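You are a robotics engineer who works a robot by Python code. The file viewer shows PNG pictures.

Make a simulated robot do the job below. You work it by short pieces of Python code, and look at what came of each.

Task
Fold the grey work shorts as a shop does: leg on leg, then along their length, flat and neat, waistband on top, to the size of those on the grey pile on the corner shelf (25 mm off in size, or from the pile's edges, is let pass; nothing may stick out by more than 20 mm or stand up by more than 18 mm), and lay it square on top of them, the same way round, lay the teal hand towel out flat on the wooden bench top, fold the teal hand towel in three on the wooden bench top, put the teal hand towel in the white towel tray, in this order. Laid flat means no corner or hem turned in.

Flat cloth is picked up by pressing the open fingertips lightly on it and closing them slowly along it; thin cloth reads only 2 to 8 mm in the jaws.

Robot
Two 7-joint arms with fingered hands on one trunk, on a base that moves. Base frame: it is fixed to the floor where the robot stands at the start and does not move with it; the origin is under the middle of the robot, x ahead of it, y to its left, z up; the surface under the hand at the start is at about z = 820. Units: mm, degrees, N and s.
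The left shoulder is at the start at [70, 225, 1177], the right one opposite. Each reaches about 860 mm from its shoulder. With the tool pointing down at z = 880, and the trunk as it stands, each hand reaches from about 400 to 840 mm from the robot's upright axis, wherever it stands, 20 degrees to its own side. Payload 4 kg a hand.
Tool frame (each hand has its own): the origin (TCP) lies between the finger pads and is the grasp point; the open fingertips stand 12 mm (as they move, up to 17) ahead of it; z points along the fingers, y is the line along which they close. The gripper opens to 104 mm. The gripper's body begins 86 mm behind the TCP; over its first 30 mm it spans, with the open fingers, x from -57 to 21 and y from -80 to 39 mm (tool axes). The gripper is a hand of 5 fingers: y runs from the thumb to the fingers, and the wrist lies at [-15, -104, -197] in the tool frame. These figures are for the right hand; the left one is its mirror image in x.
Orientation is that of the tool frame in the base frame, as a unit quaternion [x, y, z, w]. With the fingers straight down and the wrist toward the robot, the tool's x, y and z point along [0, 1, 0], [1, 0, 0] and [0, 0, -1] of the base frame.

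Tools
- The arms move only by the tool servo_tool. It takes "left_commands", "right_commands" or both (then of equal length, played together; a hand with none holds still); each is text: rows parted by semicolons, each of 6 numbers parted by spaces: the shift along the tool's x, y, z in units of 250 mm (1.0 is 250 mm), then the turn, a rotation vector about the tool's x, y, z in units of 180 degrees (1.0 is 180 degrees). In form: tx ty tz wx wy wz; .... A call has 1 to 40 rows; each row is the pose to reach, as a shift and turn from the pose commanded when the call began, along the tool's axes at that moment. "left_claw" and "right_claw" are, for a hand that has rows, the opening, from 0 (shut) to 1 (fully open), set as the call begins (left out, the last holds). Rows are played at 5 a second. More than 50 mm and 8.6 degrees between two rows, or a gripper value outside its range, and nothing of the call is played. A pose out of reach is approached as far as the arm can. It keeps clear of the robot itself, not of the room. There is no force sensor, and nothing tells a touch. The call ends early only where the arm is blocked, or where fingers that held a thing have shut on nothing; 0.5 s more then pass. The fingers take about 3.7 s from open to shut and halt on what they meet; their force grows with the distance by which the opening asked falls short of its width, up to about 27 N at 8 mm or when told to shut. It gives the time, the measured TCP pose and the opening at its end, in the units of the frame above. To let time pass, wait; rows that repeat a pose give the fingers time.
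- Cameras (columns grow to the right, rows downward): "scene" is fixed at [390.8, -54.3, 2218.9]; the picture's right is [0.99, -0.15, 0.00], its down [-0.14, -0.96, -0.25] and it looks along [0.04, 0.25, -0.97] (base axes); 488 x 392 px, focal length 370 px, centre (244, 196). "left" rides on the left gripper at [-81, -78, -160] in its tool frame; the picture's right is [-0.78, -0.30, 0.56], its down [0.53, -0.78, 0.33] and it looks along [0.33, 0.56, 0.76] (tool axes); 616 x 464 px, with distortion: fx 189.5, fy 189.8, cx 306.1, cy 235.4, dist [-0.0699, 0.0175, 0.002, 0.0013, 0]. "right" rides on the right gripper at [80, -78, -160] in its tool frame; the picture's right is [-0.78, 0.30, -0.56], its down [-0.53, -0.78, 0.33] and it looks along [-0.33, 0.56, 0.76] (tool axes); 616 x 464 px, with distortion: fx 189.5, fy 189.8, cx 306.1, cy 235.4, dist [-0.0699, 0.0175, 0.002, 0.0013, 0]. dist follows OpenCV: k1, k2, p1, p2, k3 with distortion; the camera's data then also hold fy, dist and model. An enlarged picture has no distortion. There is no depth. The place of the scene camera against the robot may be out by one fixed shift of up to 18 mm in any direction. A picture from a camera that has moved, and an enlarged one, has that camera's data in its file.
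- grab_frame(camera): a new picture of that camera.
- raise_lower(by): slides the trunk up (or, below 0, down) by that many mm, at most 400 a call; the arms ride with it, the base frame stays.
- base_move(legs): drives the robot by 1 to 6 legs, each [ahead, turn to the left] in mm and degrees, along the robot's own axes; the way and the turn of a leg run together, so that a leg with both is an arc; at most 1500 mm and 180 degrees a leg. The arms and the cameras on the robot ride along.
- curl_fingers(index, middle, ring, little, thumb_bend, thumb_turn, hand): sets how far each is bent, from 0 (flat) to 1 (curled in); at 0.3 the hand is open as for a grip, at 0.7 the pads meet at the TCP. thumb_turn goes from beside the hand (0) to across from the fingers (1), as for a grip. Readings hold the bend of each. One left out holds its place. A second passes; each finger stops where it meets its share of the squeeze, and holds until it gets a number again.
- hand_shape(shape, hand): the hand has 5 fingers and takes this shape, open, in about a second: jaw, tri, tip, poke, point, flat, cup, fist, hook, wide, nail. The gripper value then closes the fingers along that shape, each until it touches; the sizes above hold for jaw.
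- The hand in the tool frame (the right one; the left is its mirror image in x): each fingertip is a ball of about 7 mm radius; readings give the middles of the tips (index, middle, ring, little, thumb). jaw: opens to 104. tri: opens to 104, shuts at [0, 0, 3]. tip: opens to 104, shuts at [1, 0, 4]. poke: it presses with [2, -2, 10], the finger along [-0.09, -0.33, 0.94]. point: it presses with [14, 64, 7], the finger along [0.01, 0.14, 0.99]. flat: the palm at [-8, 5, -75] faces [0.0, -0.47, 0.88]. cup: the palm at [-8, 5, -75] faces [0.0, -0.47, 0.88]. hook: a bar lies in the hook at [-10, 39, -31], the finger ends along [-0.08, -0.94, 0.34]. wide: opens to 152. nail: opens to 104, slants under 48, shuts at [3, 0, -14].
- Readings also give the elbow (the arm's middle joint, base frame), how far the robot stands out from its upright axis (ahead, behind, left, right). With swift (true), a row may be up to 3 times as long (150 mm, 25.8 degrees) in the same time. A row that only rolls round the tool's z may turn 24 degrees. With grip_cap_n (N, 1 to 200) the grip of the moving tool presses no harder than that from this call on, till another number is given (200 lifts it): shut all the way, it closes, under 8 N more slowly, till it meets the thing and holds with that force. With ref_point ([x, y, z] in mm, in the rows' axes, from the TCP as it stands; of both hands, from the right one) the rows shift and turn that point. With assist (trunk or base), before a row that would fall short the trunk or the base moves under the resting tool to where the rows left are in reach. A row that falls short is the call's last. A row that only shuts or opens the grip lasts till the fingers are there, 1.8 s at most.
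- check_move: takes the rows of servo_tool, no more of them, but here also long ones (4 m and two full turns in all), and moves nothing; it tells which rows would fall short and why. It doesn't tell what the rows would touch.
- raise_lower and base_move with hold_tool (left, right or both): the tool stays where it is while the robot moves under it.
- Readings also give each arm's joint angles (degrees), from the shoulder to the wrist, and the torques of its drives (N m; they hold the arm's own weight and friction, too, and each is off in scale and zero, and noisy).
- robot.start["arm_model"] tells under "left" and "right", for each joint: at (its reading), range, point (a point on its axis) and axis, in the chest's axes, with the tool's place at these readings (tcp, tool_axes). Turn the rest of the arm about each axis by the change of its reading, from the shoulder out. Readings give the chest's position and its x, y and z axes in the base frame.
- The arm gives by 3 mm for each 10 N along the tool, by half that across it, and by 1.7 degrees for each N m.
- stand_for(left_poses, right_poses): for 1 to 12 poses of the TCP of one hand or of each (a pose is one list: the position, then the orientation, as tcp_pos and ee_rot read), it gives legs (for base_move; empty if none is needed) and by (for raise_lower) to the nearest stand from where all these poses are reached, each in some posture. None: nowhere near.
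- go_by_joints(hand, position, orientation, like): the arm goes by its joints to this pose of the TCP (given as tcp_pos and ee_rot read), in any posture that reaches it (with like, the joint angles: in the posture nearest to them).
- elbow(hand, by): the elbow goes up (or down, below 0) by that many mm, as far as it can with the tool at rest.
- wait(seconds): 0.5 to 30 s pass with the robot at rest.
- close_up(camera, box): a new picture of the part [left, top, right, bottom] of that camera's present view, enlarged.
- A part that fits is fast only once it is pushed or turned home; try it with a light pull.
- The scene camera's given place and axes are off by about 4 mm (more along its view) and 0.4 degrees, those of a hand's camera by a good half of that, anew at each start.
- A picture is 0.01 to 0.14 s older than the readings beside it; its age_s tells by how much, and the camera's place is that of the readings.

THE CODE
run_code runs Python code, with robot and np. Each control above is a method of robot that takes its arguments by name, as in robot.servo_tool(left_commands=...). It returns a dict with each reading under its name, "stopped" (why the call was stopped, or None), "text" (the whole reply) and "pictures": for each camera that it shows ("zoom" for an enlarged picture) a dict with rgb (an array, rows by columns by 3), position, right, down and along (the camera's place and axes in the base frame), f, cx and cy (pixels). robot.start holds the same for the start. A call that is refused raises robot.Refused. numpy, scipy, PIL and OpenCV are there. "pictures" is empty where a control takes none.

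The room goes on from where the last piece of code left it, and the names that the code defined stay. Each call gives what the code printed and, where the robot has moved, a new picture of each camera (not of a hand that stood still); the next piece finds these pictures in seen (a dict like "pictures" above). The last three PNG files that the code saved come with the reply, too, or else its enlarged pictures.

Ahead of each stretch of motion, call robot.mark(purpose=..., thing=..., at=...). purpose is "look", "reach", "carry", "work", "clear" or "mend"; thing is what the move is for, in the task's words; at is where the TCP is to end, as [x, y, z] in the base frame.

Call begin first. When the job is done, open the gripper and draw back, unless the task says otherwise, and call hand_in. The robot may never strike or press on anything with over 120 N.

Request:
begin()

```text
The code runs in /workdir/runs/start0.
t: 0.0
left_tcp_pos: [300.0, 422.6, 1029.4]
left_ee_rot: [0.708, 0.706, -0.001, -0.001]
left_grip_width: 103.7
left_shape: jaw
left_bend: [0.3, 0.3, 0.3, 0.3, 0.3, 0.97]
left_fingertips: [[-5.7, 57.9, 2.2], [10.5, 58.8, 3.8], [28.2, 59.8, -0.2], [43.4, 57.0, -19.6], [-0.1, -59.0, 1.4]]
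left_joint angles: [-42.0, 54.3, 75.0, 141.0, 81.3, -91.3, 16.0]
left_joint torques: [0.03, 10.22, 5.25, -0.4, -0.24, 0.65, 0.08]
left_elbow: [-44.0, 504.0, 1042.0]
right_tcp_pos: [437.6, 53.7, 1111.2]
right_ee_rot: [0.708, 0.707, -0.001, -0.001]
right_grip_width: 103.7
right_shape: jaw
right_bend: [0.3, 0.3, 0.3, 0.3, 0.3, 0.97]
right_fingertips: [[5.3, 57.6, 3.0], [-11.1, 59.0, 4.7], [-27.2, 59.6, 0.4], [-42.1, 56.7, -18.7], [0.1, -58.5, 1.1]]
right_joint angles: [110.3, 11.0, -84.1, 111.1, -104.4, 98.2, -81.7]
right_joint torques: [15.12, 1.71, 6.02, -2.37, -0.98, 0.07, 0.04]
right_elbow: [377.0, -269.0, 1292.0]
trunk travel left (down, up): [-672.0, 268.0]
robot x, y, heading: [-3.0, 0.0, -0.2]
stands out: [510.0, 270.0, 570.0, 330.0]
chest position: [0.1, 0.3, 1176.6]
chest axes: [[1.0, 0.0, -0.0001], [0.0, 1.0, -0.0002], [0.0001, 0.0002, 1.0]]
at 0 s; pictures: scene, right, left
```

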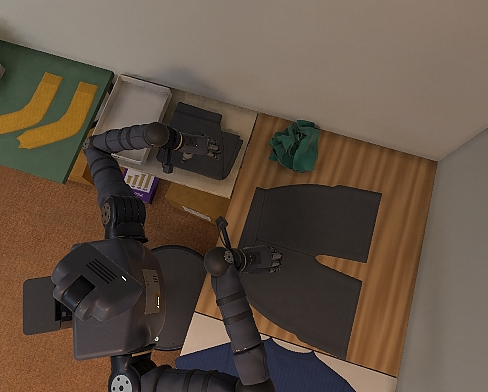

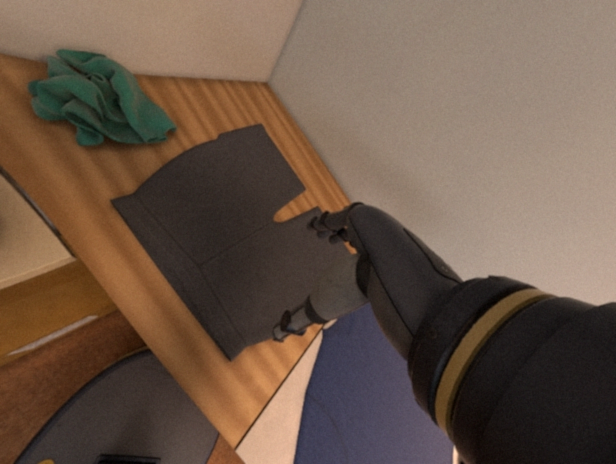

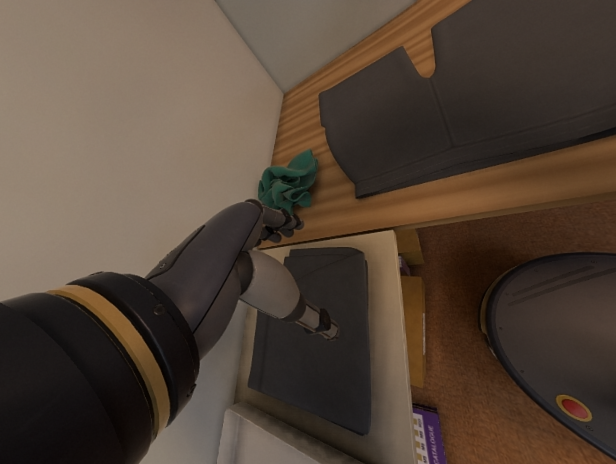

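```python
import json, os
print(robot.start.keys())
for k,v in robot.start['pictures'].items():
    print(k,{kk:(vv if kk!='rgb' else vv.shape) for kk,vv in v.items()})
print(robot.start['arm_model'])
print(robot.start['text'])
z1=robot.close_up(camera='scene',box=[70,50,270,230])
z2=robot.close_up(camera='scene',box=[190,100,440,390])
print({kk:(vv if kk!='rgb' else vv.shape) for kk,vv in z1['pictures']['zoom'].items()})
```

```text
dict_keys(['stopped', 'text', 't', 'left_tcp_pos', 'left_ee_rot', 'left_grip_width', 'left_shape', 'left_bend', 'left_fingertips', 'left_joint angles', 'left_joint torques', 'left_elbow', 'right_tcp_pos', 'right_ee_rot', 'right_grip_width', 'right_shape', 'right_bend', 'right_fingertips', 'right_joint angles', 'right_joint torques', 'right_elbow', 'trunk travel left (down, up)', 'robot x, y, heading', 'stands out', 'chest position', 'chest axes', 'pictures', 'arm_model'])
scene {'position': array([ 390.8,  -54.3, 2218.9]), 'right': array([ 0.9892, -0.1466,  0.    ]), 'down': array([-0.1418, -0.9568, -0.2539]), 'along': array([ 0.0372,  0.2511, -0.9672]), 'f': 369.8, 'cx': 244.0, 'cy': 196.0, 'age_s': 0.031, 'rgb': (392, 488, 3)}
right {'position': array([ 360.9,  134.5, 1271.2]), 'right': array([ 0.2947, -0.7783,  0.5545]), 'down': array([-0.7796, -0.5312, -0.3314]), 'along': array([ 0.5525, -0.3346, -0.7634]), 'f': 189.5, 'cx': 306.1, 'cy': 235.4, 'fy': 189.8, 'dist': array([-0.0699,  0.0175,  0.002 ,  0.0013,  0.    ]), 'model': 'radial', 'age_s': 0.027, 'rgb': (464, 616, 3)}
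left {'position': array([ 221.4,  341.6, 1190. ]), 'right': array([-0.2997, -0.7742, -0.5576]), 'down': array([-0.7764,  0.5375, -0.329 ]), 'along': array([ 0.5544,  0.3343, -0.7621]), 'f': 189.5, 'cx': 306.1, 'cy': 235.4, 'fy': 189.8, 'dist': array([-0.0699,  0.0175,  0.002 ,  0.0013,  0.    ]), 'model': 'radial', 'age_s': 0.053, 'rgb': (464, 616, 3)}
{'left': {'at': [-41.96, 54.27, 74.95, 141.04, 81.31, -91.27, 16.01], 'range': [[-66.0, 170.0], [-23.0, 147.0], [-147.0, 147.0], [2.0, 144.0], [-164.0, 164.0], [-115.0, 115.0], [-172.0, 172.0]], 'point': [[69.9, 154.8, 0.1], [69.9, 224.8, 0.1], [31.2, 305.2, -42.9], [-44.6, 504.0, -134.9], [36.5, 495.5, -75.0], [195.5, 437.2, 50.4], [228.6, 437.2, 6.5]], 'axis': [[0.0, -1.0, -0.0002], [0.7437, 0.0001, -0.6686], [0.3904, -0.8119, 0.4341], [0.5773, -0.1514, -0.8024], [-0.7545, 0.2768, -0.5951], [-0.2214, -0.9609, -0.1662], [-0.6009, 0.0002, 0.7993]], 'slides': [False, False, False, False, False, False, False], 'tcp': [299.7, 422.2, -146.9], 'tool_axes': [[0.0009, 1.0, 0.0004], [1.0, -0.0009, -0.0012], [-0.0012, 0.0004, -1.0]]}, 'right': {'at': [110.28, 11.03, -84.09, 111.14, -104.41, 98.24, -81.67], 'range': [[-66.0, 170.0], [-23.0, 147.0], [-147.0, 147.0], [2.0, 144.0], [-164.0, 164.0], [-115.0, 115.0], [-172.0, 172.0]], 'point': [[69.9, -155.2, 0.0], [69.9, -225.2, 0.0], [161.0, -244.2, 33.7], [376.5, -268.8, 115.6], [375.0, -168.2, 126.0], [333.1, 38.3, 132.1], [366.1, 38.3, 88.2]], 'axis': [[0.0, -1.0, -0.0002], [0.3467, 0.0002, -0.938], [0.9206, -0.1914, 0.3403], [-0.3634, -0.1012, 0.9261], [-0.1988, 0.9796, 0.029], [-0.7911, -0.1429, -0.5947], [0.601, -0.0007, -0.7993]], 'slides': [False, False, False, False, False, False, False], 'tcp': [437.4, 53.2, -65.2], 'tool_axes': [[0.002, 1.0, 0.0007], [1.0, -0.002, -0.0011],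 [-0.0011, 0.0007, -1.0]]}}
t: 0.0
left_tcp_pos: [300.0, 422.6, 1029.4]
left_ee_rot: [0.708, 0.706, -0.001, -0.001]
left_grip_width: 103.7
left_shape: jaw
left_bend: [0.3, 0.3, 0.3, 0.3, 0.3, 0.97]
left_fingertips: [[-5.7, 57.9, 2.2], [10.5, 58.8, 3.8], [28.2, 59.8, -0.2], [43.4, 57.0, -19.6], [-0.1, -59.0, 1.4]]
left_joint angles: [-42.0, 54.3, 75.0, 141.0, 81.3, -91.3, 16.0]
left_joint torques: [0.03, 10.22, 5.25, -0.4, -0.24, 0.65, 0.08]
left_elbow: [-44.0, 504.0, 1042.0]
right_tcp_pos: [437.6, 53.7, 1111.2]
right_ee_rot: [0.708, 0.707, -0.001, -0.001]
right_grip_width: 103.7
right_shape: jaw
right_bend: [0.3, 0.3, 0.3, 0.3, 0.3, 0.97]
right_fingertips: [[5.3, 57.6, 3.0], [-11.1, 59.0, 4.7], [-27.2, 59.6, 0.4], [-42.1, 56.7, -18.7], [0.1, -58.5, 1.1]]
right_joint angles: [110.3, 11.0, -84.1, 111.1, -104.4, 98.2, -81.7]
right_joint torques: [15.12, 1.71, 6.02, -2.37, -0.98, 0.07, 0.04]
right_elbow: [377.0, -269.0, 1292.0]
trunk travel left (down, up): [-672.0, 268.0]
robot x, y, heading: [-3.0, 0.0, -0.2]
stands out: [510.0, 270.0, 570.0, 330.0]
chest position: [0.1, 0.3, 1176.6]
chest axes: [[1.0, 0.0, -0.0001], [0.0, 1.0, -0.0002], [0.0001, 0.0002, 1.0]]
{'position': array([ 390.8,  -54.3, 2218.9]), 'right': array([ 0.9892, -0.1466,  0.    ]), 'down': array([-0.1418, -0.9568, -0.2539]), 'along': array([ 0.0372,  0.2511, -0.9672]), 'f': 805.3, 'cx': 405.2, 'cy': 318.0, 'age_s': 0.031, 'rgb': (392, 488, 3)}
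at 0 s; pictures: 002_zoom.png, 003_zoom.png
```

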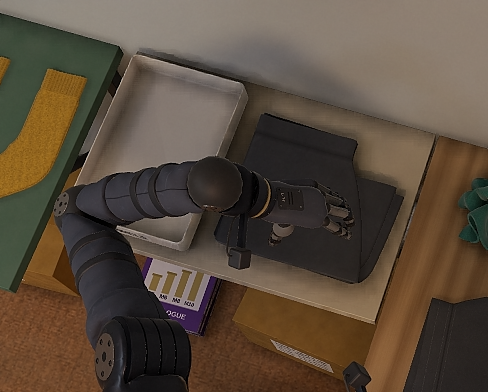

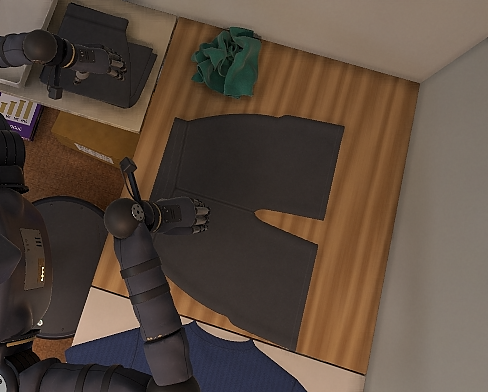

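```python
import cv2
from PIL import Image, ImageDraw
from scipy.spatial.transform import Rotation as Rot
def cam_axes(c): return np.array(c['right']),np.array(c['down']),np.array(c['along'])
def project(c,P):
    P=np.asarray(P,float); r,d,a=cam_axes(c); q=P-np.array(c['position'])
    z=q@a; x=(q@r)/z; y=(q@d)/z
    fy=c.get('fy',c['f'])
    if c.get('dist') is not None:
        k1,k2,p1,p2,k3=c['dist']; r2=x*x+y*y
        rad=1+k1*r2+k2*r2**2+k3*r2**3
        x,y=x*rad+2*p1*x*y+p2*(r2+2*x*x), y*rad+p1*(r2+2*y*y)+2*p2*x*y
    u=c['cx']+c['f']*x; v=c['cy']+fy*y
    u=np.where(z>0,u,-1e4)
    return np.stack([u,v],-1)
def ray(c,u,v):
    fy=c.get('fy',c['f'])
    if c.get('dist') is not None:
        K=np.array([[c['f'],0,c['cx']],[0,fy,c['cy']],[0,0,1]])
        x,y=cv2.undistortPointsIter(np.array([[[u,v]]],float),K,np.array(c['dist']),None,None,(3,100,1e-9))[0,0]
    else: x=(u-c['cx'])/c['f']; y=(v-c['cy'])/fy
    r,d,a=cam_axes(c); w=x*r+y*d+a
    return np.array(c['position'],float), w/np.linalg.norm(w)
def onz(c,u,v,z):
    o,w=ray(c,u,v); return o+w*(z-o[2])/w[2]
def tri(obs):
    A=np.zeros((3,3));b=np.zeros(3);rs=[]
    for c,u,v in obs:
        o,w=ray(c,u,v); M=np.eye(3)-np.outer(w,w); A+=M;b+=M@o; rs.append((o,M))
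    p=np.linalg.solve(A,b)
    return p,[round(float(np.linalg.norm(M@(p-o))),1) for o,M in rs]
def ortho(c,xr,yr,z,s=1.5,grid=50,gain=1.0,name=None):
    # picture: up = +x, left = +y
    W=int((yr[1]-yr[0])*s);H=int((xr[1]-xr[0])*s)
    jj,ii=np.meshgrid(np.arange(W),np.arange(H))
    X=xr[1]-ii/s;Y=yr[1]-jj/s
    uv=project(c,np.stack([X,Y,np.full_like(X,z)],-1)).astype(np.float32)
    im=cv2.remap(c['rgb'],uv[...,0]-0.5,uv[...,1]-0.5,cv2.INTER_CUBIC)
    if gain!=1: im=np.clip(255*(im/255.)**(1/gain),0,255).astype(np.uint8)
    I=Image.fromarray(im)
    if grid:
        D=ImageDraw.Draw(I,'RGBA')
        for x in range(int(np.ceil(xr[0]/grid))*grid,int(xr[1])+1,grid):
            i=(xr[1]-x)*s; D.line([(0,i),(W,i)],fill=(255,255,0,45)); D.text((2,i+1),str(x),fill=(255,255,0,255))
        for y in range(int(np.ceil(yr[0]/grid))*grid,int(yr[1])+1,grid):
            j=(yr[1]-y)*s; D.line([(j,0),(j,H)],fill=(255,255,0,45)); D.text((j+2,2),str(y),fill=(0,255,255,255))
    if name: I.save(name)
    return I
def zoom(cam,box): return robot.close_up(camera=cam,box=box)['pictures']['zoom']
def save(c,name,k=2,gain=1.0):
    im=c['rgb']
    if gain!=1: im=np.clip(255*(im/255.)**(1/gain),0,255).astype(np.uint8)
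    Image.fromarray(im).resize((int(im.shape[1]*k),int(im.shape[0]*k)),Image.BICUBIC).save(name)
S0=robot.start['pictures']
zp=zoom('scene',[150,90,260,190])
save(zp,'pile.png',2,1.8)
zl=zoom('left',[220,220,440,450])
save(zl,'pileL.png',2,1.8)
ortho(S0['scene'],(-100,1100),(-500,750),820,s=0.9,grid=100,gain=1.4,name='o.png')
```

```text
at 0 s; pictures: pile.png, pileL.png, o.png
```

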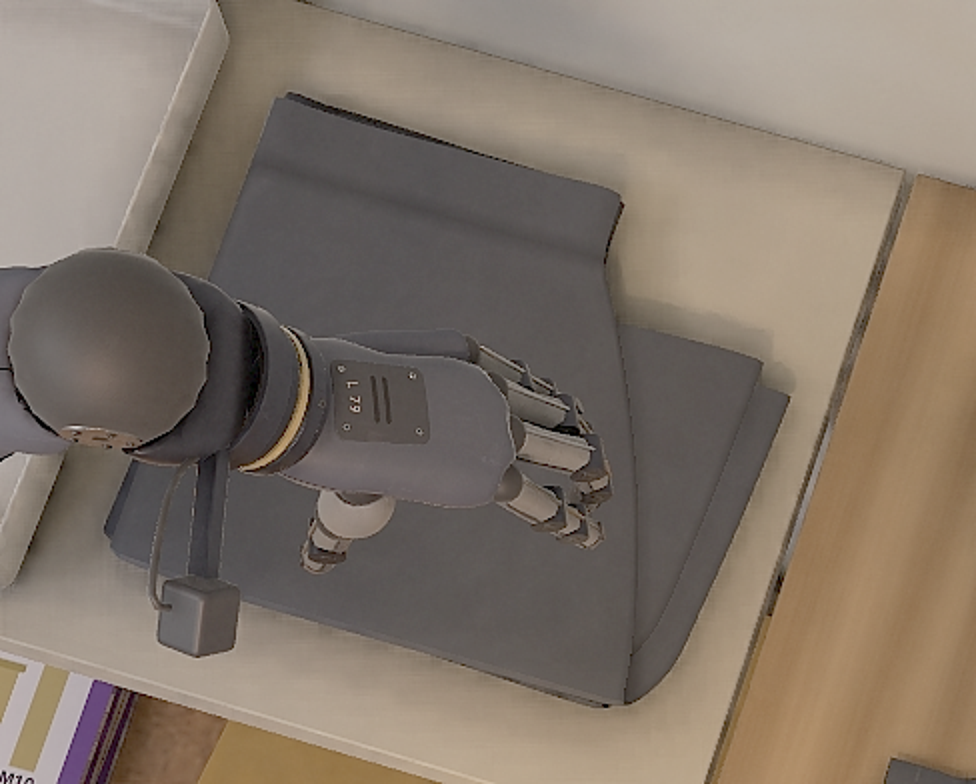

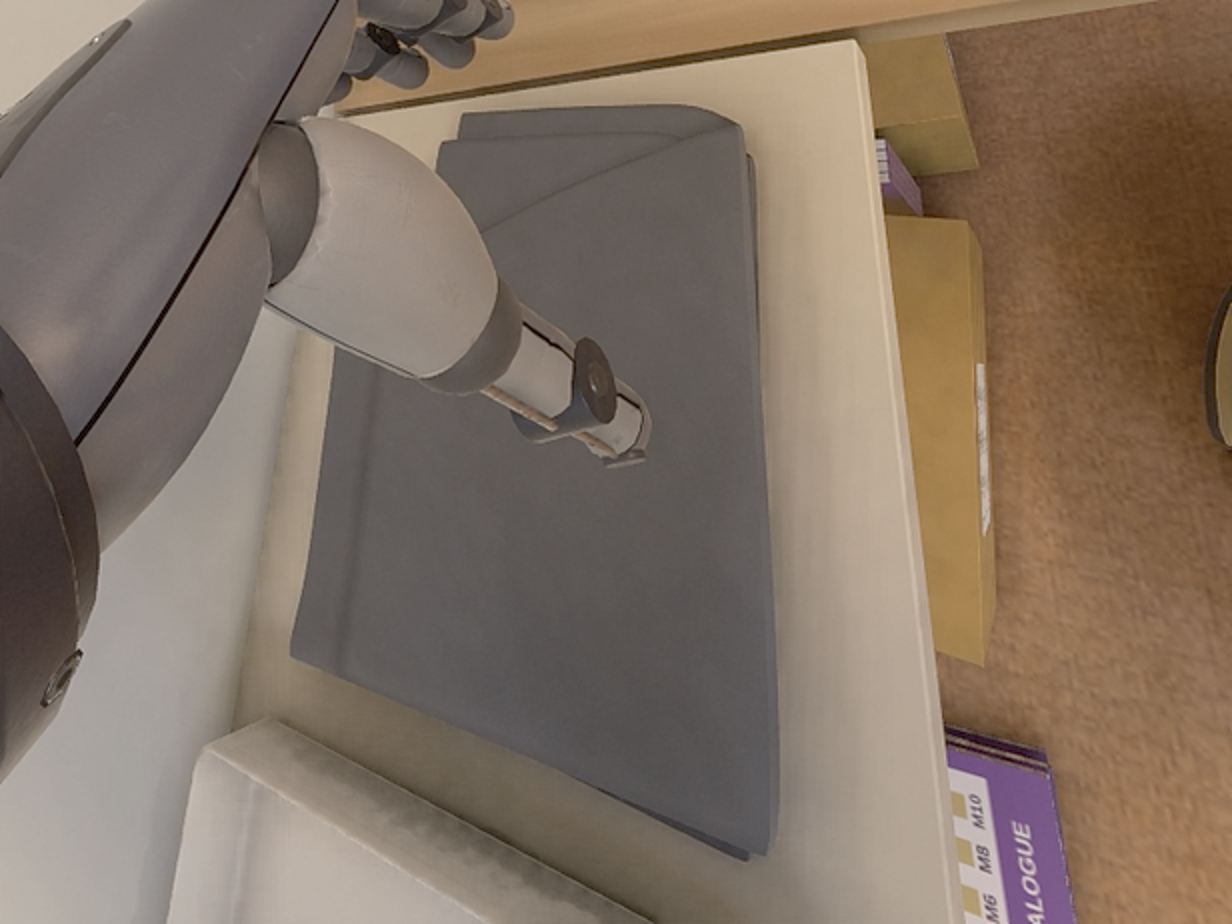

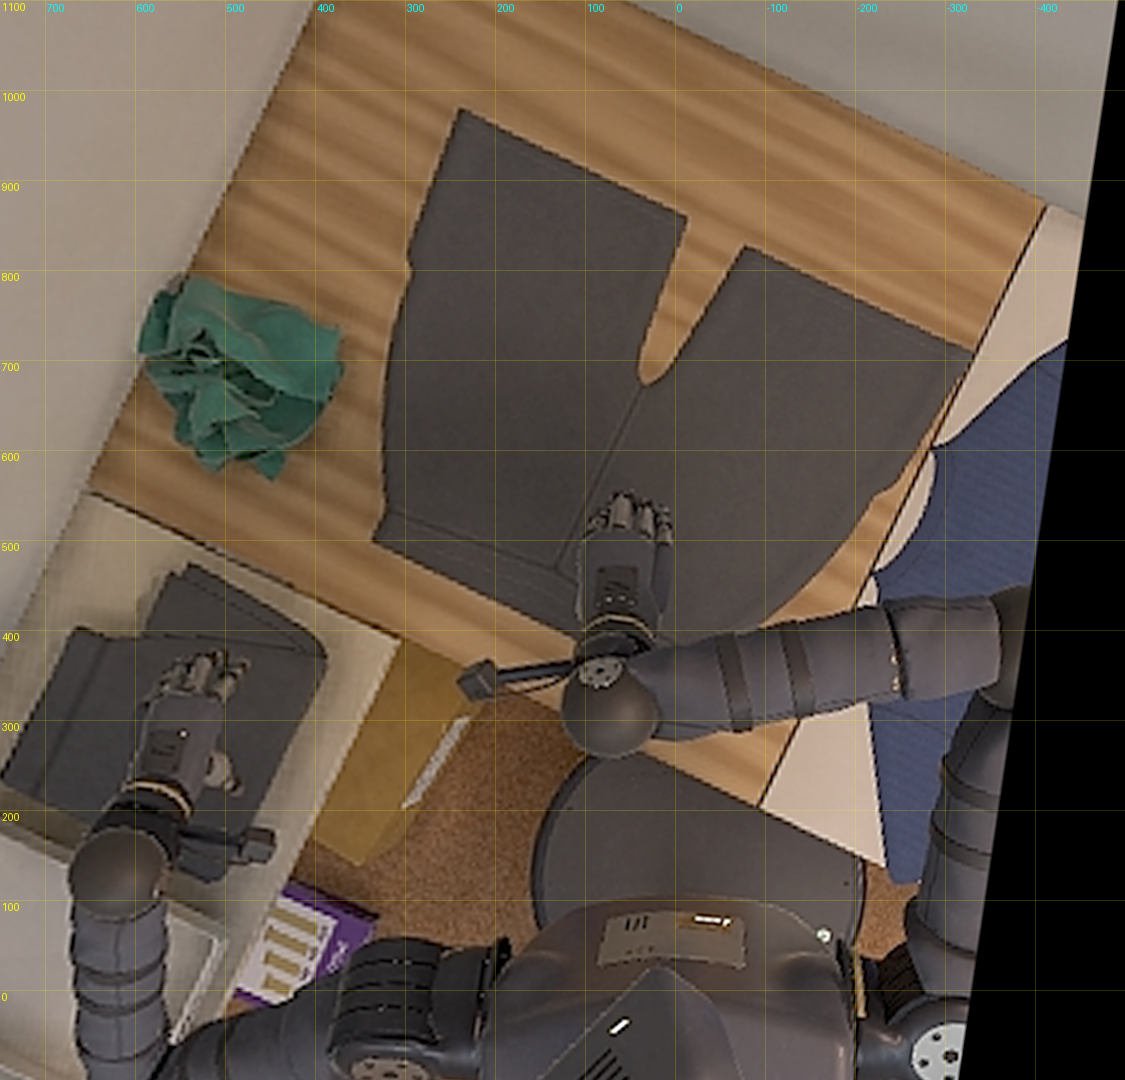

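```python
TH=np.radians(-25.0)
U=np.array([np.cos(TH),np.sin(TH),0]);V=np.array([-np.sin(TH),np.cos(TH),0]);Z=np.array([0,0,1.])
def B(u,v,z): return u*U+v*V+z*Z
def toB(p): p=np.asarray(p,float); return np.array([p@U,p@V,p[2]])
def orthoB(cs,ur,vr,z,s=1.5,grid=50,gain=1.0,name=None,pts=None,poly=None):
    if isinstance(cs,dict): cs=[cs]
    W=int((vr[1]-vr[0])*s);H=int((ur[1]-ur[0])*s)
    jj,ii=np.meshgrid(np.arange(W)+.5,np.arange(H)+.5)
    uu=ur[1]-ii/s;vv=vr[1]-jj/s
    P=uu[...,None]*U+vv[...,None]*V+z*Z
    out=np.zeros((H,W,3),np.uint8)
    for c in cs:
        uv=project(c,P).astype(np.float32)
        im=cv2.remap(c['rgb'],uv[...,0]-0.5,uv[...,1]-0.5,cv2.INTER_CUBIC)
        h,w=c['rgb'].shape[:2]
        m=(uv[...,0]>2)&(uv[...,0]<w-2)&(uv[...,1]>2)&(uv[...,1]<h-2)
        if c.get('dist') is not None:
            q=P-np.array(c['position']); m&=(q@np.array(c['along']))/np.linalg.norm(q,axis=-1)>0.35
        out[m]=im[m]
    if gain!=1: out=np.clip(255*(out/255.)**(1/gain),0,255).astype(np.uint8)
    I=Image.fromarray(out);D=ImageDraw.Draw(I,'RGBA')
    if grid:
        for x in range(int(np.ceil(ur[0]/grid))*grid,int(ur[1])+1,grid):
            i=(ur[1]-x)*s; D.line([(0,i),(W,i)],fill=(255,255,0,40)); D.text((2,i+1),str(x),fill=(255,255,0,255))
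        for y in range(int(np.ceil(vr[0]/grid))*grid,int(vr[1])+1,grid):
            j=(vr[1]-y)*s; D.line([(j,0),(j,H)],fill=(255,255,0,40)); D.text((j+2,2),str(y),fill=(0,255,255,255))
    f=lambda p:((vr[1]-p[1])*s,(ur[1]-p[0])*s)
    if pts is not None:
        for p in pts:
            j,i=f(p); D.ellipse([j-3,i-3,j+3,i+3],fill=(255,0,0,255))
    if poly is not None:
        for pl in poly: D.line([f(p) for p in pl]+[f(pl[0])],fill=(255,0,0,200))
    if name: I.save(name)
    return I
def scene_tiles(ur,vr,z,n=(2,2)):
    out=[]
    for a in range(n[0]):
        for b in range(n[1]):
            u0=ur[0]+(ur[1]-ur[0])*a/n[0];u1=ur[0]+(ur[1]-ur[0])*(a+1)/n[0]
            v0=vr[0]+(vr[1]-vr[0])*b/n[1];v1=vr[0]+(vr[1]-vr[0])*(b+1)/n[1]
            uv=project(S0['scene'],np.array([B(u,v,z) for u in(u0,u1) for v in (v0,v1)]))
            lo=np.maximum(uv.min(0)-2,0);hi=np.minimum(uv.max(0)+2,[488,392])
            if (hi-lo).min()<8: continue
            out.append(zoom('scene',[int(lo[0]),int(lo[1]),int(hi[0]),int(hi[1])]))
    return out
T0=scene_tiles((150,1000),(-50,880),820,(3,3))
orthoB(T0,(150,1000),(-50,880),820,s=1.3,gain=1.6,name='a.png')
orthoB(S0['right'],(150,1000),(-50,880),820,s=1.3,gain=1.6,name='b.png')
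orthoB(S0['left'],(150,1000),(-50,880),820,s=1.3,gain=1.6,name='c.png')
```

```text
at 0 s; pictures: a.png, b.png, c.png
```

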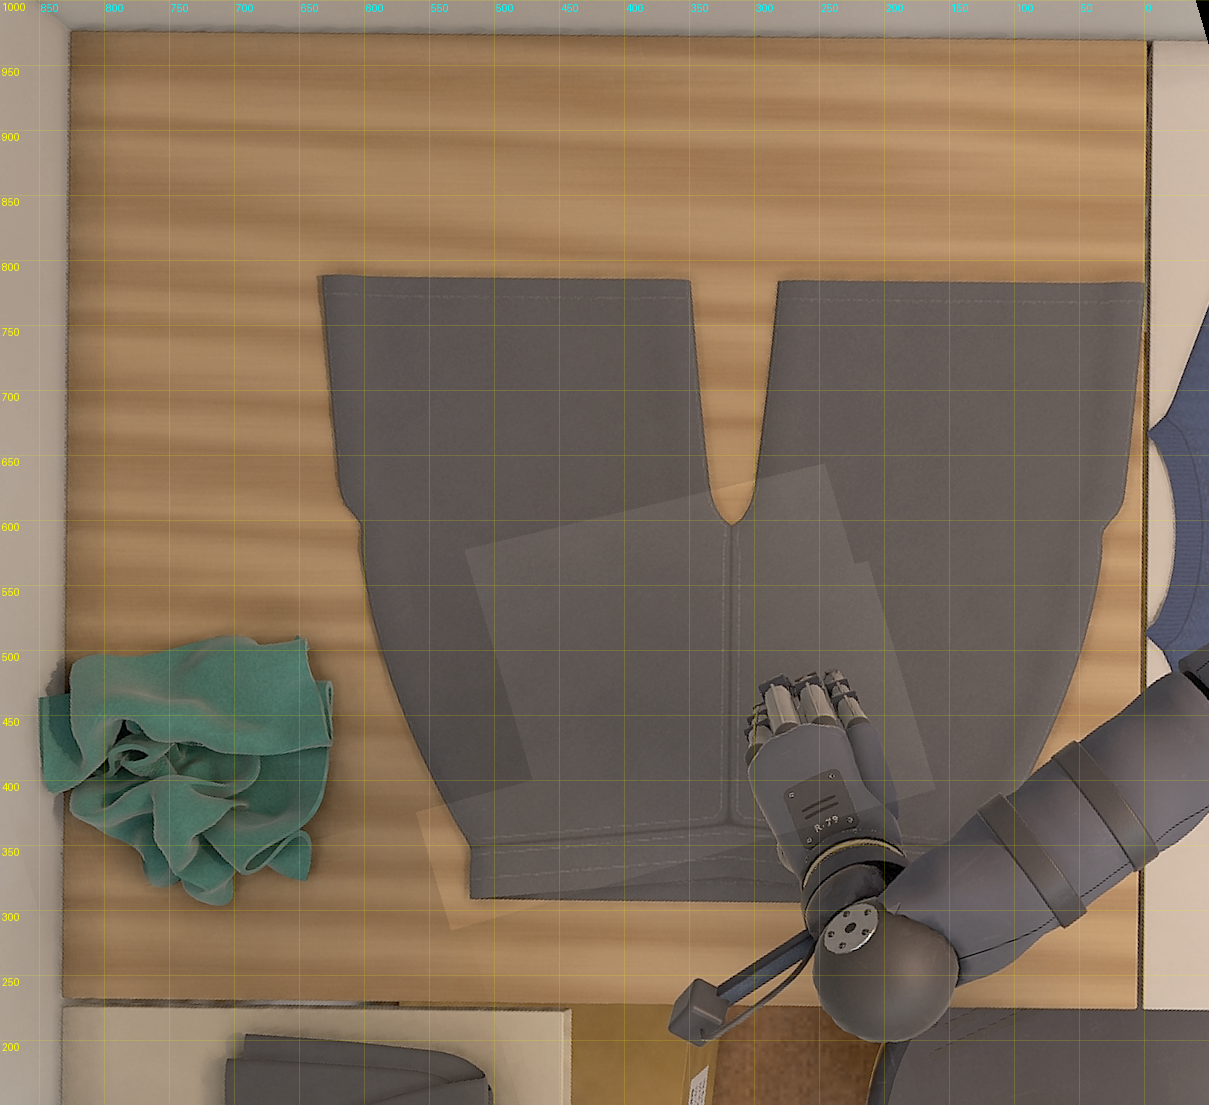

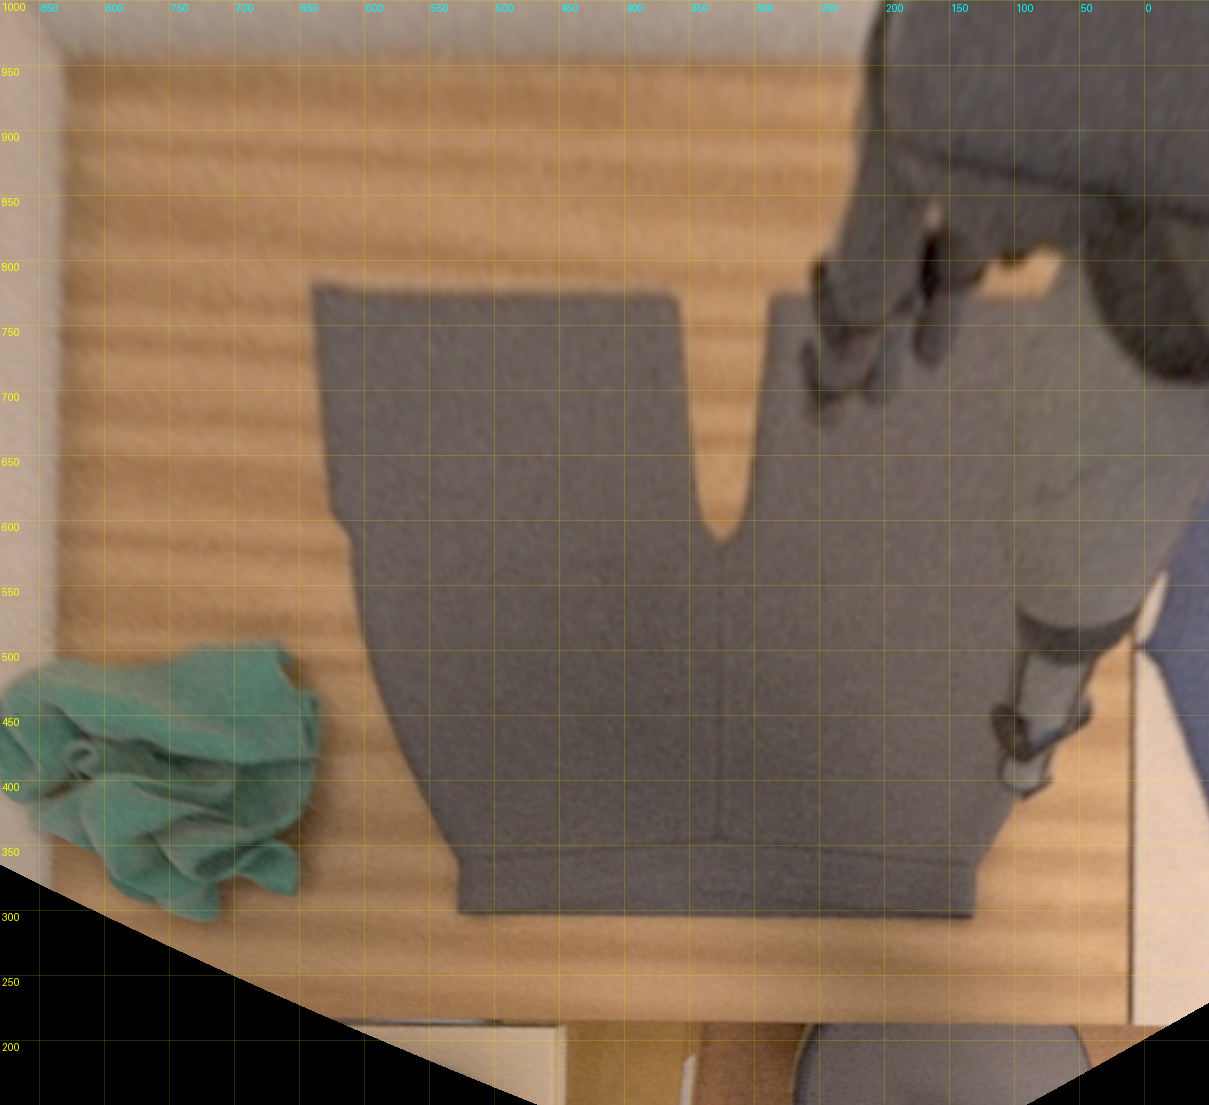

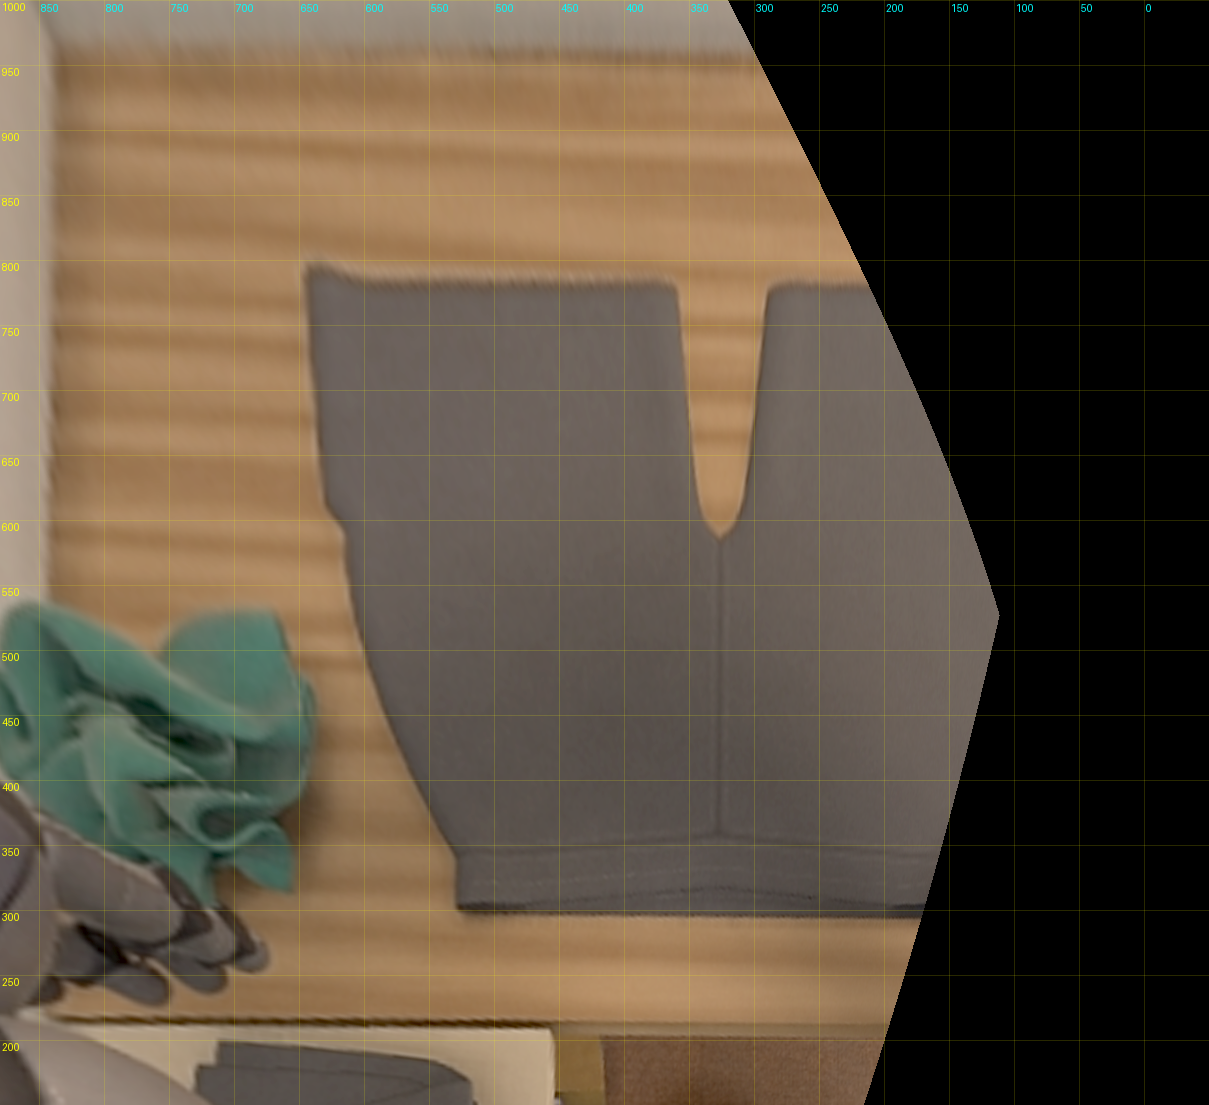

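```python
T1=scene_tiles((-450,300),(380,880),820,(3,2))
orthoB(T1,(-450,300),(380,880),820,s=1.5,gain=1.8,name='a.png')
zl1=zoom('left',[230,230,440,350]);zl2=zoom('left',[210,330,440,464])
orthoB([S0['left'],zl1,zl2],(-450,300),(380,880),820,s=1.5,gain=1.8,name='b.png')
```

```text
at 0 s; pictures: a.png, b.png
```

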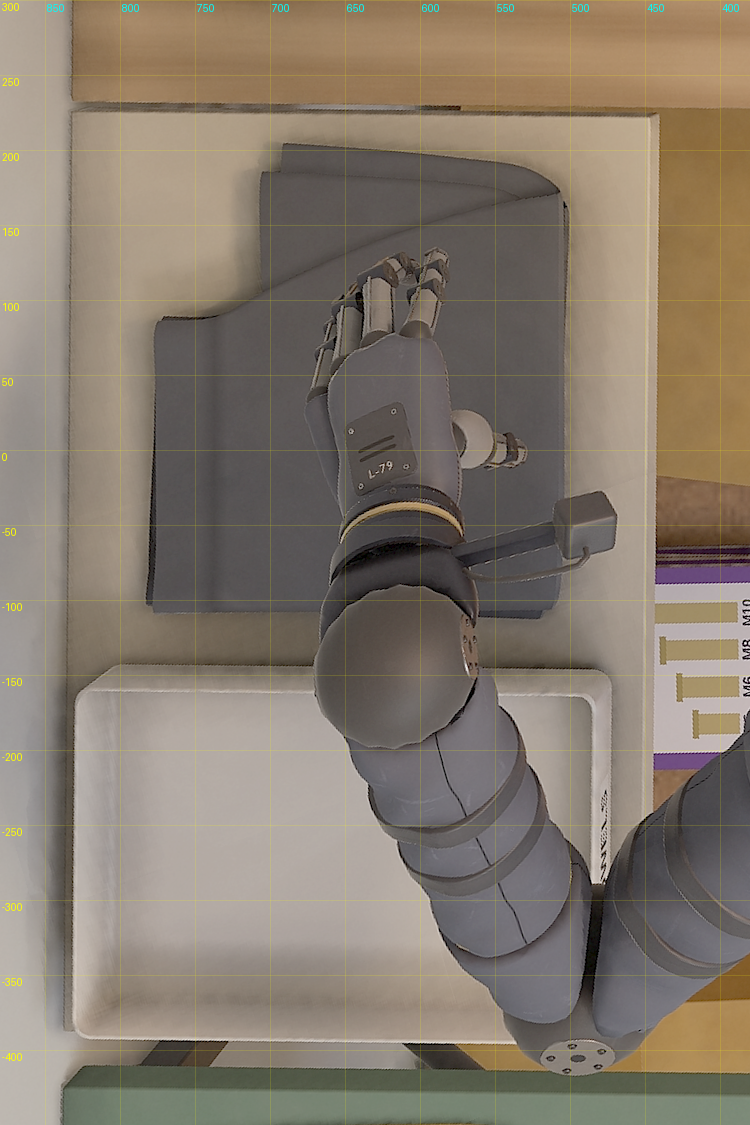

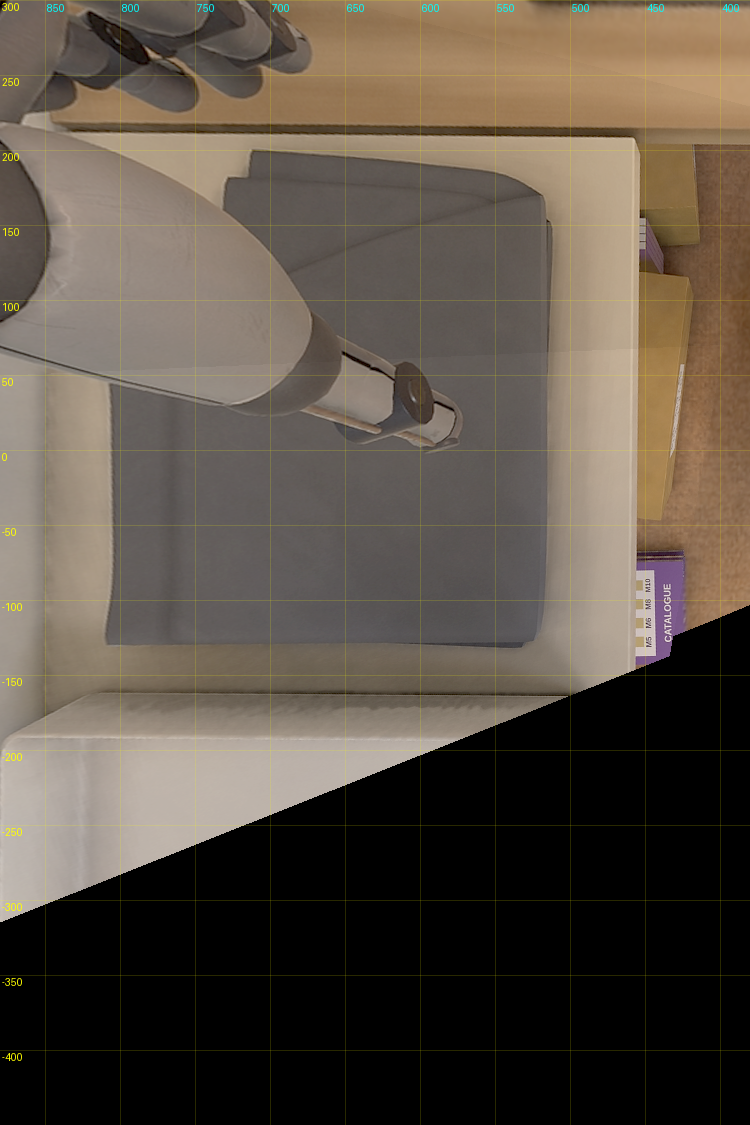

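```python
import time
SC_SHIFT=-11*U+8.5*V
def fixs(c):
    c=dict(c); c['position']=np.array(c['position'])+SC_SHIFT; return c
orthoB(fixs(S0['scene']),(-700,700),(-600,900),250,s=0.7,grid=100,gain=1.7,name='a.png')
save(zoom('left',[380,150,616,400]),'b.png',1.6,1.9)
save(zoom('right',[0,200,300,464]),'c.png',1.6,1.9)
```

```text
at 0 s; pictures: a.png, b.png, c.png
```

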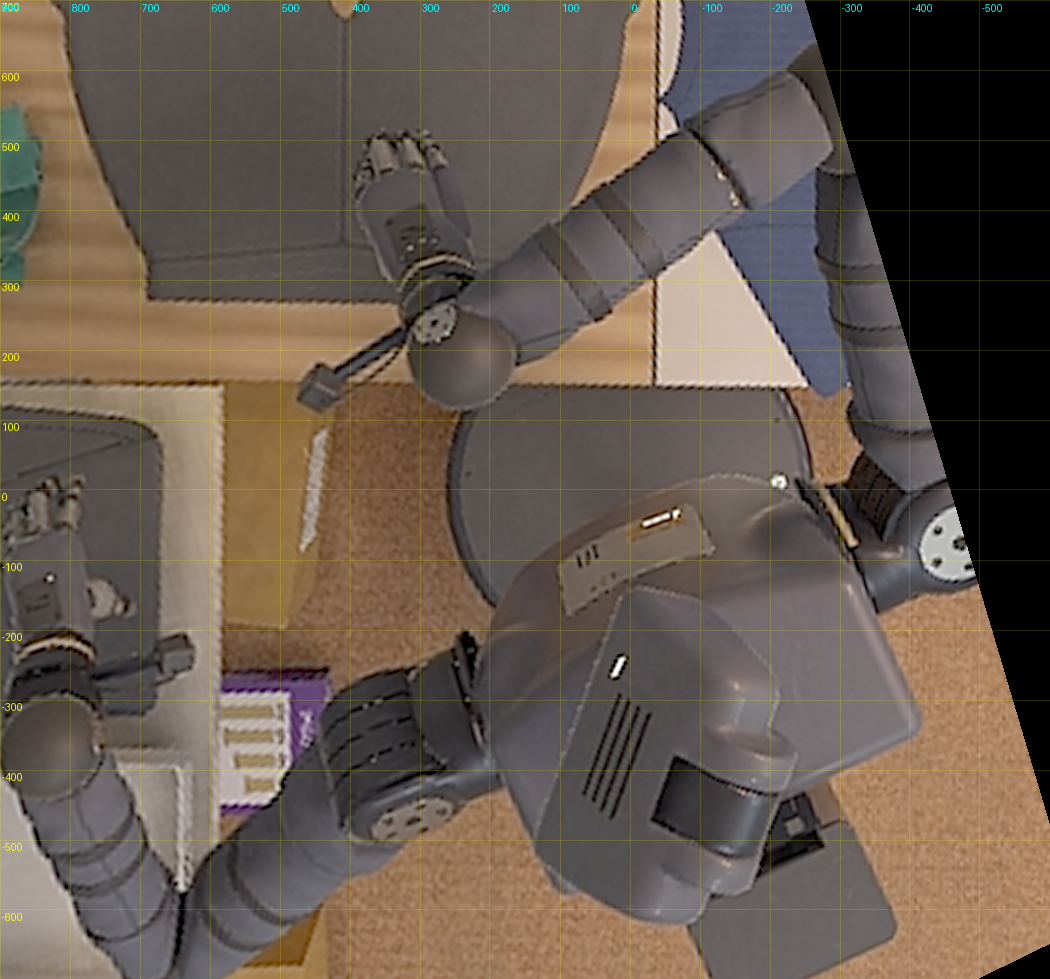

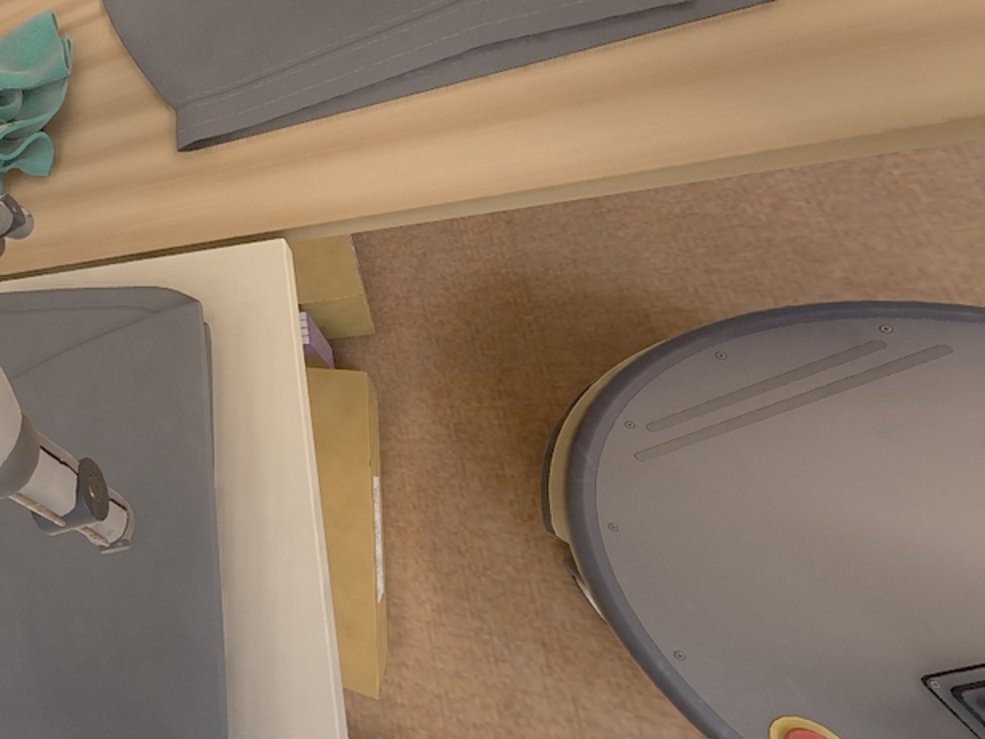

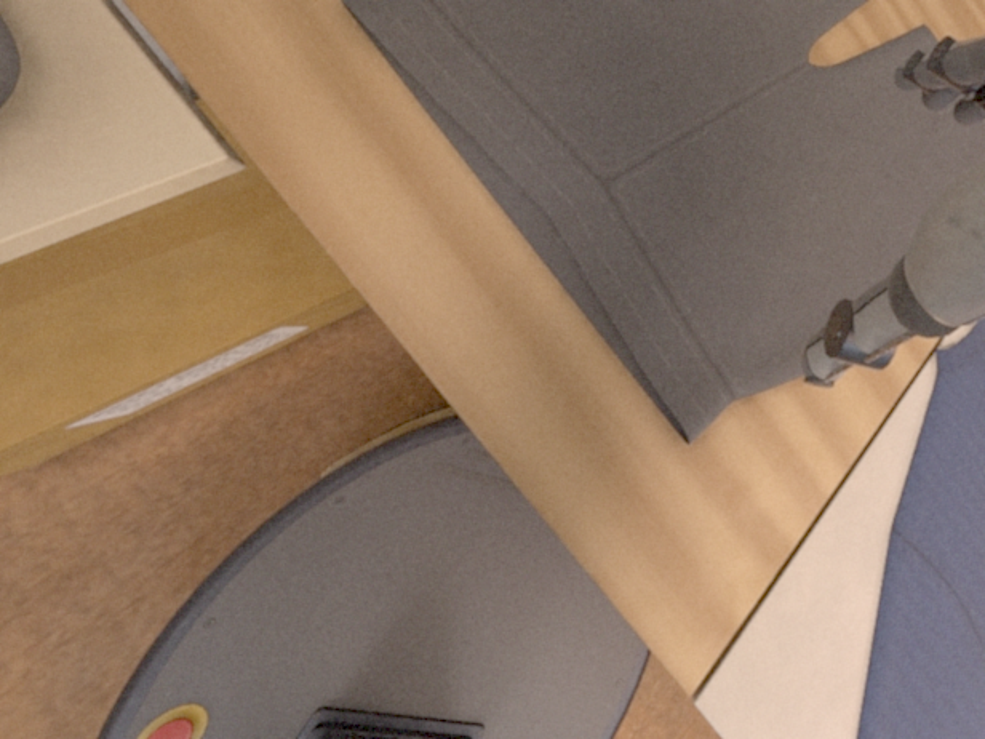

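```python
AM=robot.start['arm_model']
def skew(a): return np.array([[0,-a[2],a[1]],[a[2],0,-a[0]],[-a[1],a[0],0]])
def rodr(a,t):
    K=skew(a); return np.eye(3)+np.sin(t)*K+(1-np.cos(t))*K@K
ARM={}
for h in('left','right'):
    m=AM[h]; ARM[h]=dict(q0=np.radians(m['at']),rng=np.radians(m['range']),pt=np.array(m['point']),ax=np.array([np.array(a)/np.linalg.norm(a) for a in m['axis']]),tcp=np.array(m['tcp']),R=Rot.from_matrix(np.array(m['tool_axes']).T).as_matrix())
def fk(h,q):
    A=ARM[h];R=np.eye(3);t=np.zeros(3);P=[];AX=[]
    for i in range(7):
        P.append(R@A['pt'][i]+t);AX.append(R@A['ax'][i])
        Ri=rodr(A['ax'][i],q[i]-A['q0'][i]); t=t+R@(A['pt'][i]-Ri@A['pt'][i]); R=R@Ri
    return R@A['tcp']+t,R@A['R'],np.array(P),np.array(AX)
def ik(h,p,R,q,it=60,mid=0.05):
    A=ARM[h];q=q.copy();lo,hi=A['rng'].T;c=(lo+hi)/2;w=(hi-lo)/2
    for k in range(it):
        pp,RR,P,AX=fk(h,q)
        e=np.r_[(p-pp)/300,Rot.from_matrix(R@RR.T).as_rotvec()]
        J=np.vstack([np.cross(AX,pp-P).T/300,AX.T])
        Ji=J.T@np.linalg.inv(J@J.T+1e-4*np.eye(6))
        n=(q-c)/w; g=-(n**7)*mid*4-n*mid*0.3 if k<it-8 else 0*n
        dq=Ji@e+(np.eye(7)-Ji@J)@g
        m=np.abs(dq).max()
        if m>0.3:dq*=0.3/m
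        q=np.clip(q+dq,lo,hi)
        if m<2e-4: break
    pp,RR,P,AX=fk(h,q)
    return q,np.linalg.norm(p-pp)+300*np.linalg.norm(Rot.from_matrix(R@RR.T).as_rotvec()),P
def Rz(d): return Rot.from_euler('z',d,degrees=True).as_matrix()
R_DOWN=np.array([[0,1,0],[1,0,0],[0,0,-1.]]).T
def ori(yaw,pitch=0,roll=0):
    # yaw: direction of tool y in bench frame (deg from +u); pitch>0: fingers point forward (toward tool y); roll>0: fingers point to tool +x
    return Rz(yaw-25)@R_DOWN@Rot.from_euler('x',-pitch,degrees=True).as_matrix()@Rot.from_euler('y',roll,degrees=True).as_matrix()
print(np.round(ori(25,30),2))
def segd(a,b,c,d):
    s=np.linspace(0,1,9)[:,None];X=a+(b-a)*s;Y=c+(d-c)*s
    return np.linalg.norm(X[:,None]-Y[None],axis=-1).min()
def caps(h,p,R,P):
    sx=1 if h=='right' else -1
    T=lambda x,y,z:p+R@np.array([sx*x,y,z])
    return [(P[1],P[3],58),(P[3],P[5],50),(P[5],T(-15,-20,-90),50),(T(-15,0,-80),T(-10,0,-20),40),(T(80,-78,-160),T(85,-85,-175),30)]
def chest_d(c):
    a,b,r=c;X=a+(b-a)*np.linspace(0,1,9)[:,None]
    d=np.maximum(np.maximum(np.array([-130,-155,-230])-X,X-np.array([110,155,300])),0)
    return np.linalg.norm(d,axis=1).min()-r
def evalstance(st,paths,qs=None,verbose=False):
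    u,v,hd,zc=st;Rb=Rz(hd-25);o=B(u,v,zc)
    q={h:(ARM[h]['q0'].copy() if qs is None else qs[h].copy()) for h in paths}
    if qs is None:
        q={'left':np.radians([30,40,60,90,70,-60,20.]),'right':np.radians([30,40,-60,90,-70,60,-20.])}
    worst=1e9;n=len(next(iter(paths.values())));err=0;lim=1e9
    for i in range(n):
        C={}
        for h in paths:
            p,R=paths[h][i];pc=Rb.T@(p-o);Rc=Rb.T@R
            q[h],e,P=ik(h,pc,Rc,q[h],it=60 if i==0 else 25);err=max(err,e)
            C[h]=caps(h,pc,Rc,P);lo,hi=ARM[h]['rng'].T
            l=np.degrees(np.minimum(q[h]-lo,hi-q[h]).min());lim=min(lim,l)
            cd=min(chest_d(c) for c in C[h][1:]);worst=min(worst,cd)
            if verbose: print(i,h,np.round(np.degrees(q[h])),round(e,1),'chest',round(cd),'elbow',np.round(toB(Rb@P[3]+o)))
        if len(C)==2:
            dd=min(segd(a[0],a[1],b[0],b[1])-a[2]-b[2] for a in C['left'] for b in C['right']);worst=min(worst,dd)
            if verbose: print('   arms',round(dd))
        if err>8 and not verbose: break
    return err,worst,lim
def foldpath(u0,r,yaws,pe,n=5):
    out=[]
    for k in range(n):
        s=k/(n-1);out.append((B(u0,325+r*(1-2*s),832+0.95*r*(1-abs(1-2*s))*(1.25 if 0<k<n-1 and k!=n//2 else 1)),ori(yaws[0]+(yaws[1]-yaws[0])*s,pe*max(0,2*s-1))))
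    return out
t0=time.time();res=[]
for hd in (30,45,60,75):
  for u in (60,130,200):
    for v in (-100,-30,40,110):
      for zc in (1177,):
        P1={'right':foldpath(750,297,(75,80),20),'left':foldpath(322,185,(75,60),20)}
        res.append((1,hd,u,v,zc,*np.round(evalstance((u,v,hd,zc),P1))))
for r in res:
    if r[5]<60: print(r)
print(time.time()-t0)
```

```text
[[ 0.    0.87  0.5 ]
 [ 1.    0.    0.  ]
 [ 0.    0.5  -0.87]]
(1, 45, 130, 110, 1177, np.float64(58.0), np.float64(10.0), np.float64(0.0))
(1, 60, 200, 40, 1177, np.float64(46.0), np.float64(56.0), np.float64(0.0))
(1, 75, 130, 110, 1177, np.float64(24.0), np.float64(-1.0), np.float64(0.0))
(1, 75, 200, 40, 1177, np.float64(11.0), np.float64(23.0), np.float64(0.0))
1.7354226112365723
at 0 s; pictures: none, as the robot has not moved
```

```python
import itertools
t0=time.time();res=[]
for hd,u,v,zc in itertools.product((45,60,75,90),(130,180,230),(-20,30,80,130),(1100,1177,1260)):
    P1={'right':foldpath(745,297,(65,75),15),'left':foldpath(322,185,(70,55),15)}
    res.append((1,hd,u,v,zc,*[int(x) for x in evalstance((u,v,hd,zc),P1)]))
for hd,u,v,zc in itertools.product((-20,0,15,30),(60,120,180),(60,110,150),(1100,1177,1260)):
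  for yl in ((60,60),(45,0),(20,-20),(0,-60)):
    P1={'left':foldpath(745,297,yl,0),'right':foldpath(322,185,(80,70),15)}
    res.append((2,hd,u,v,zc,*[int(x) for x in evalstance((u,v,hd,zc),P1)],yl))
for r in res:
    if r[5]<8: print(r)
print(time.time()-t0)
```

```text
(1, 75, 180, 30, 1260, 0, -50, 0)
22.742019414901733
at 0 s; pictures: none, as the robot has not moved
```

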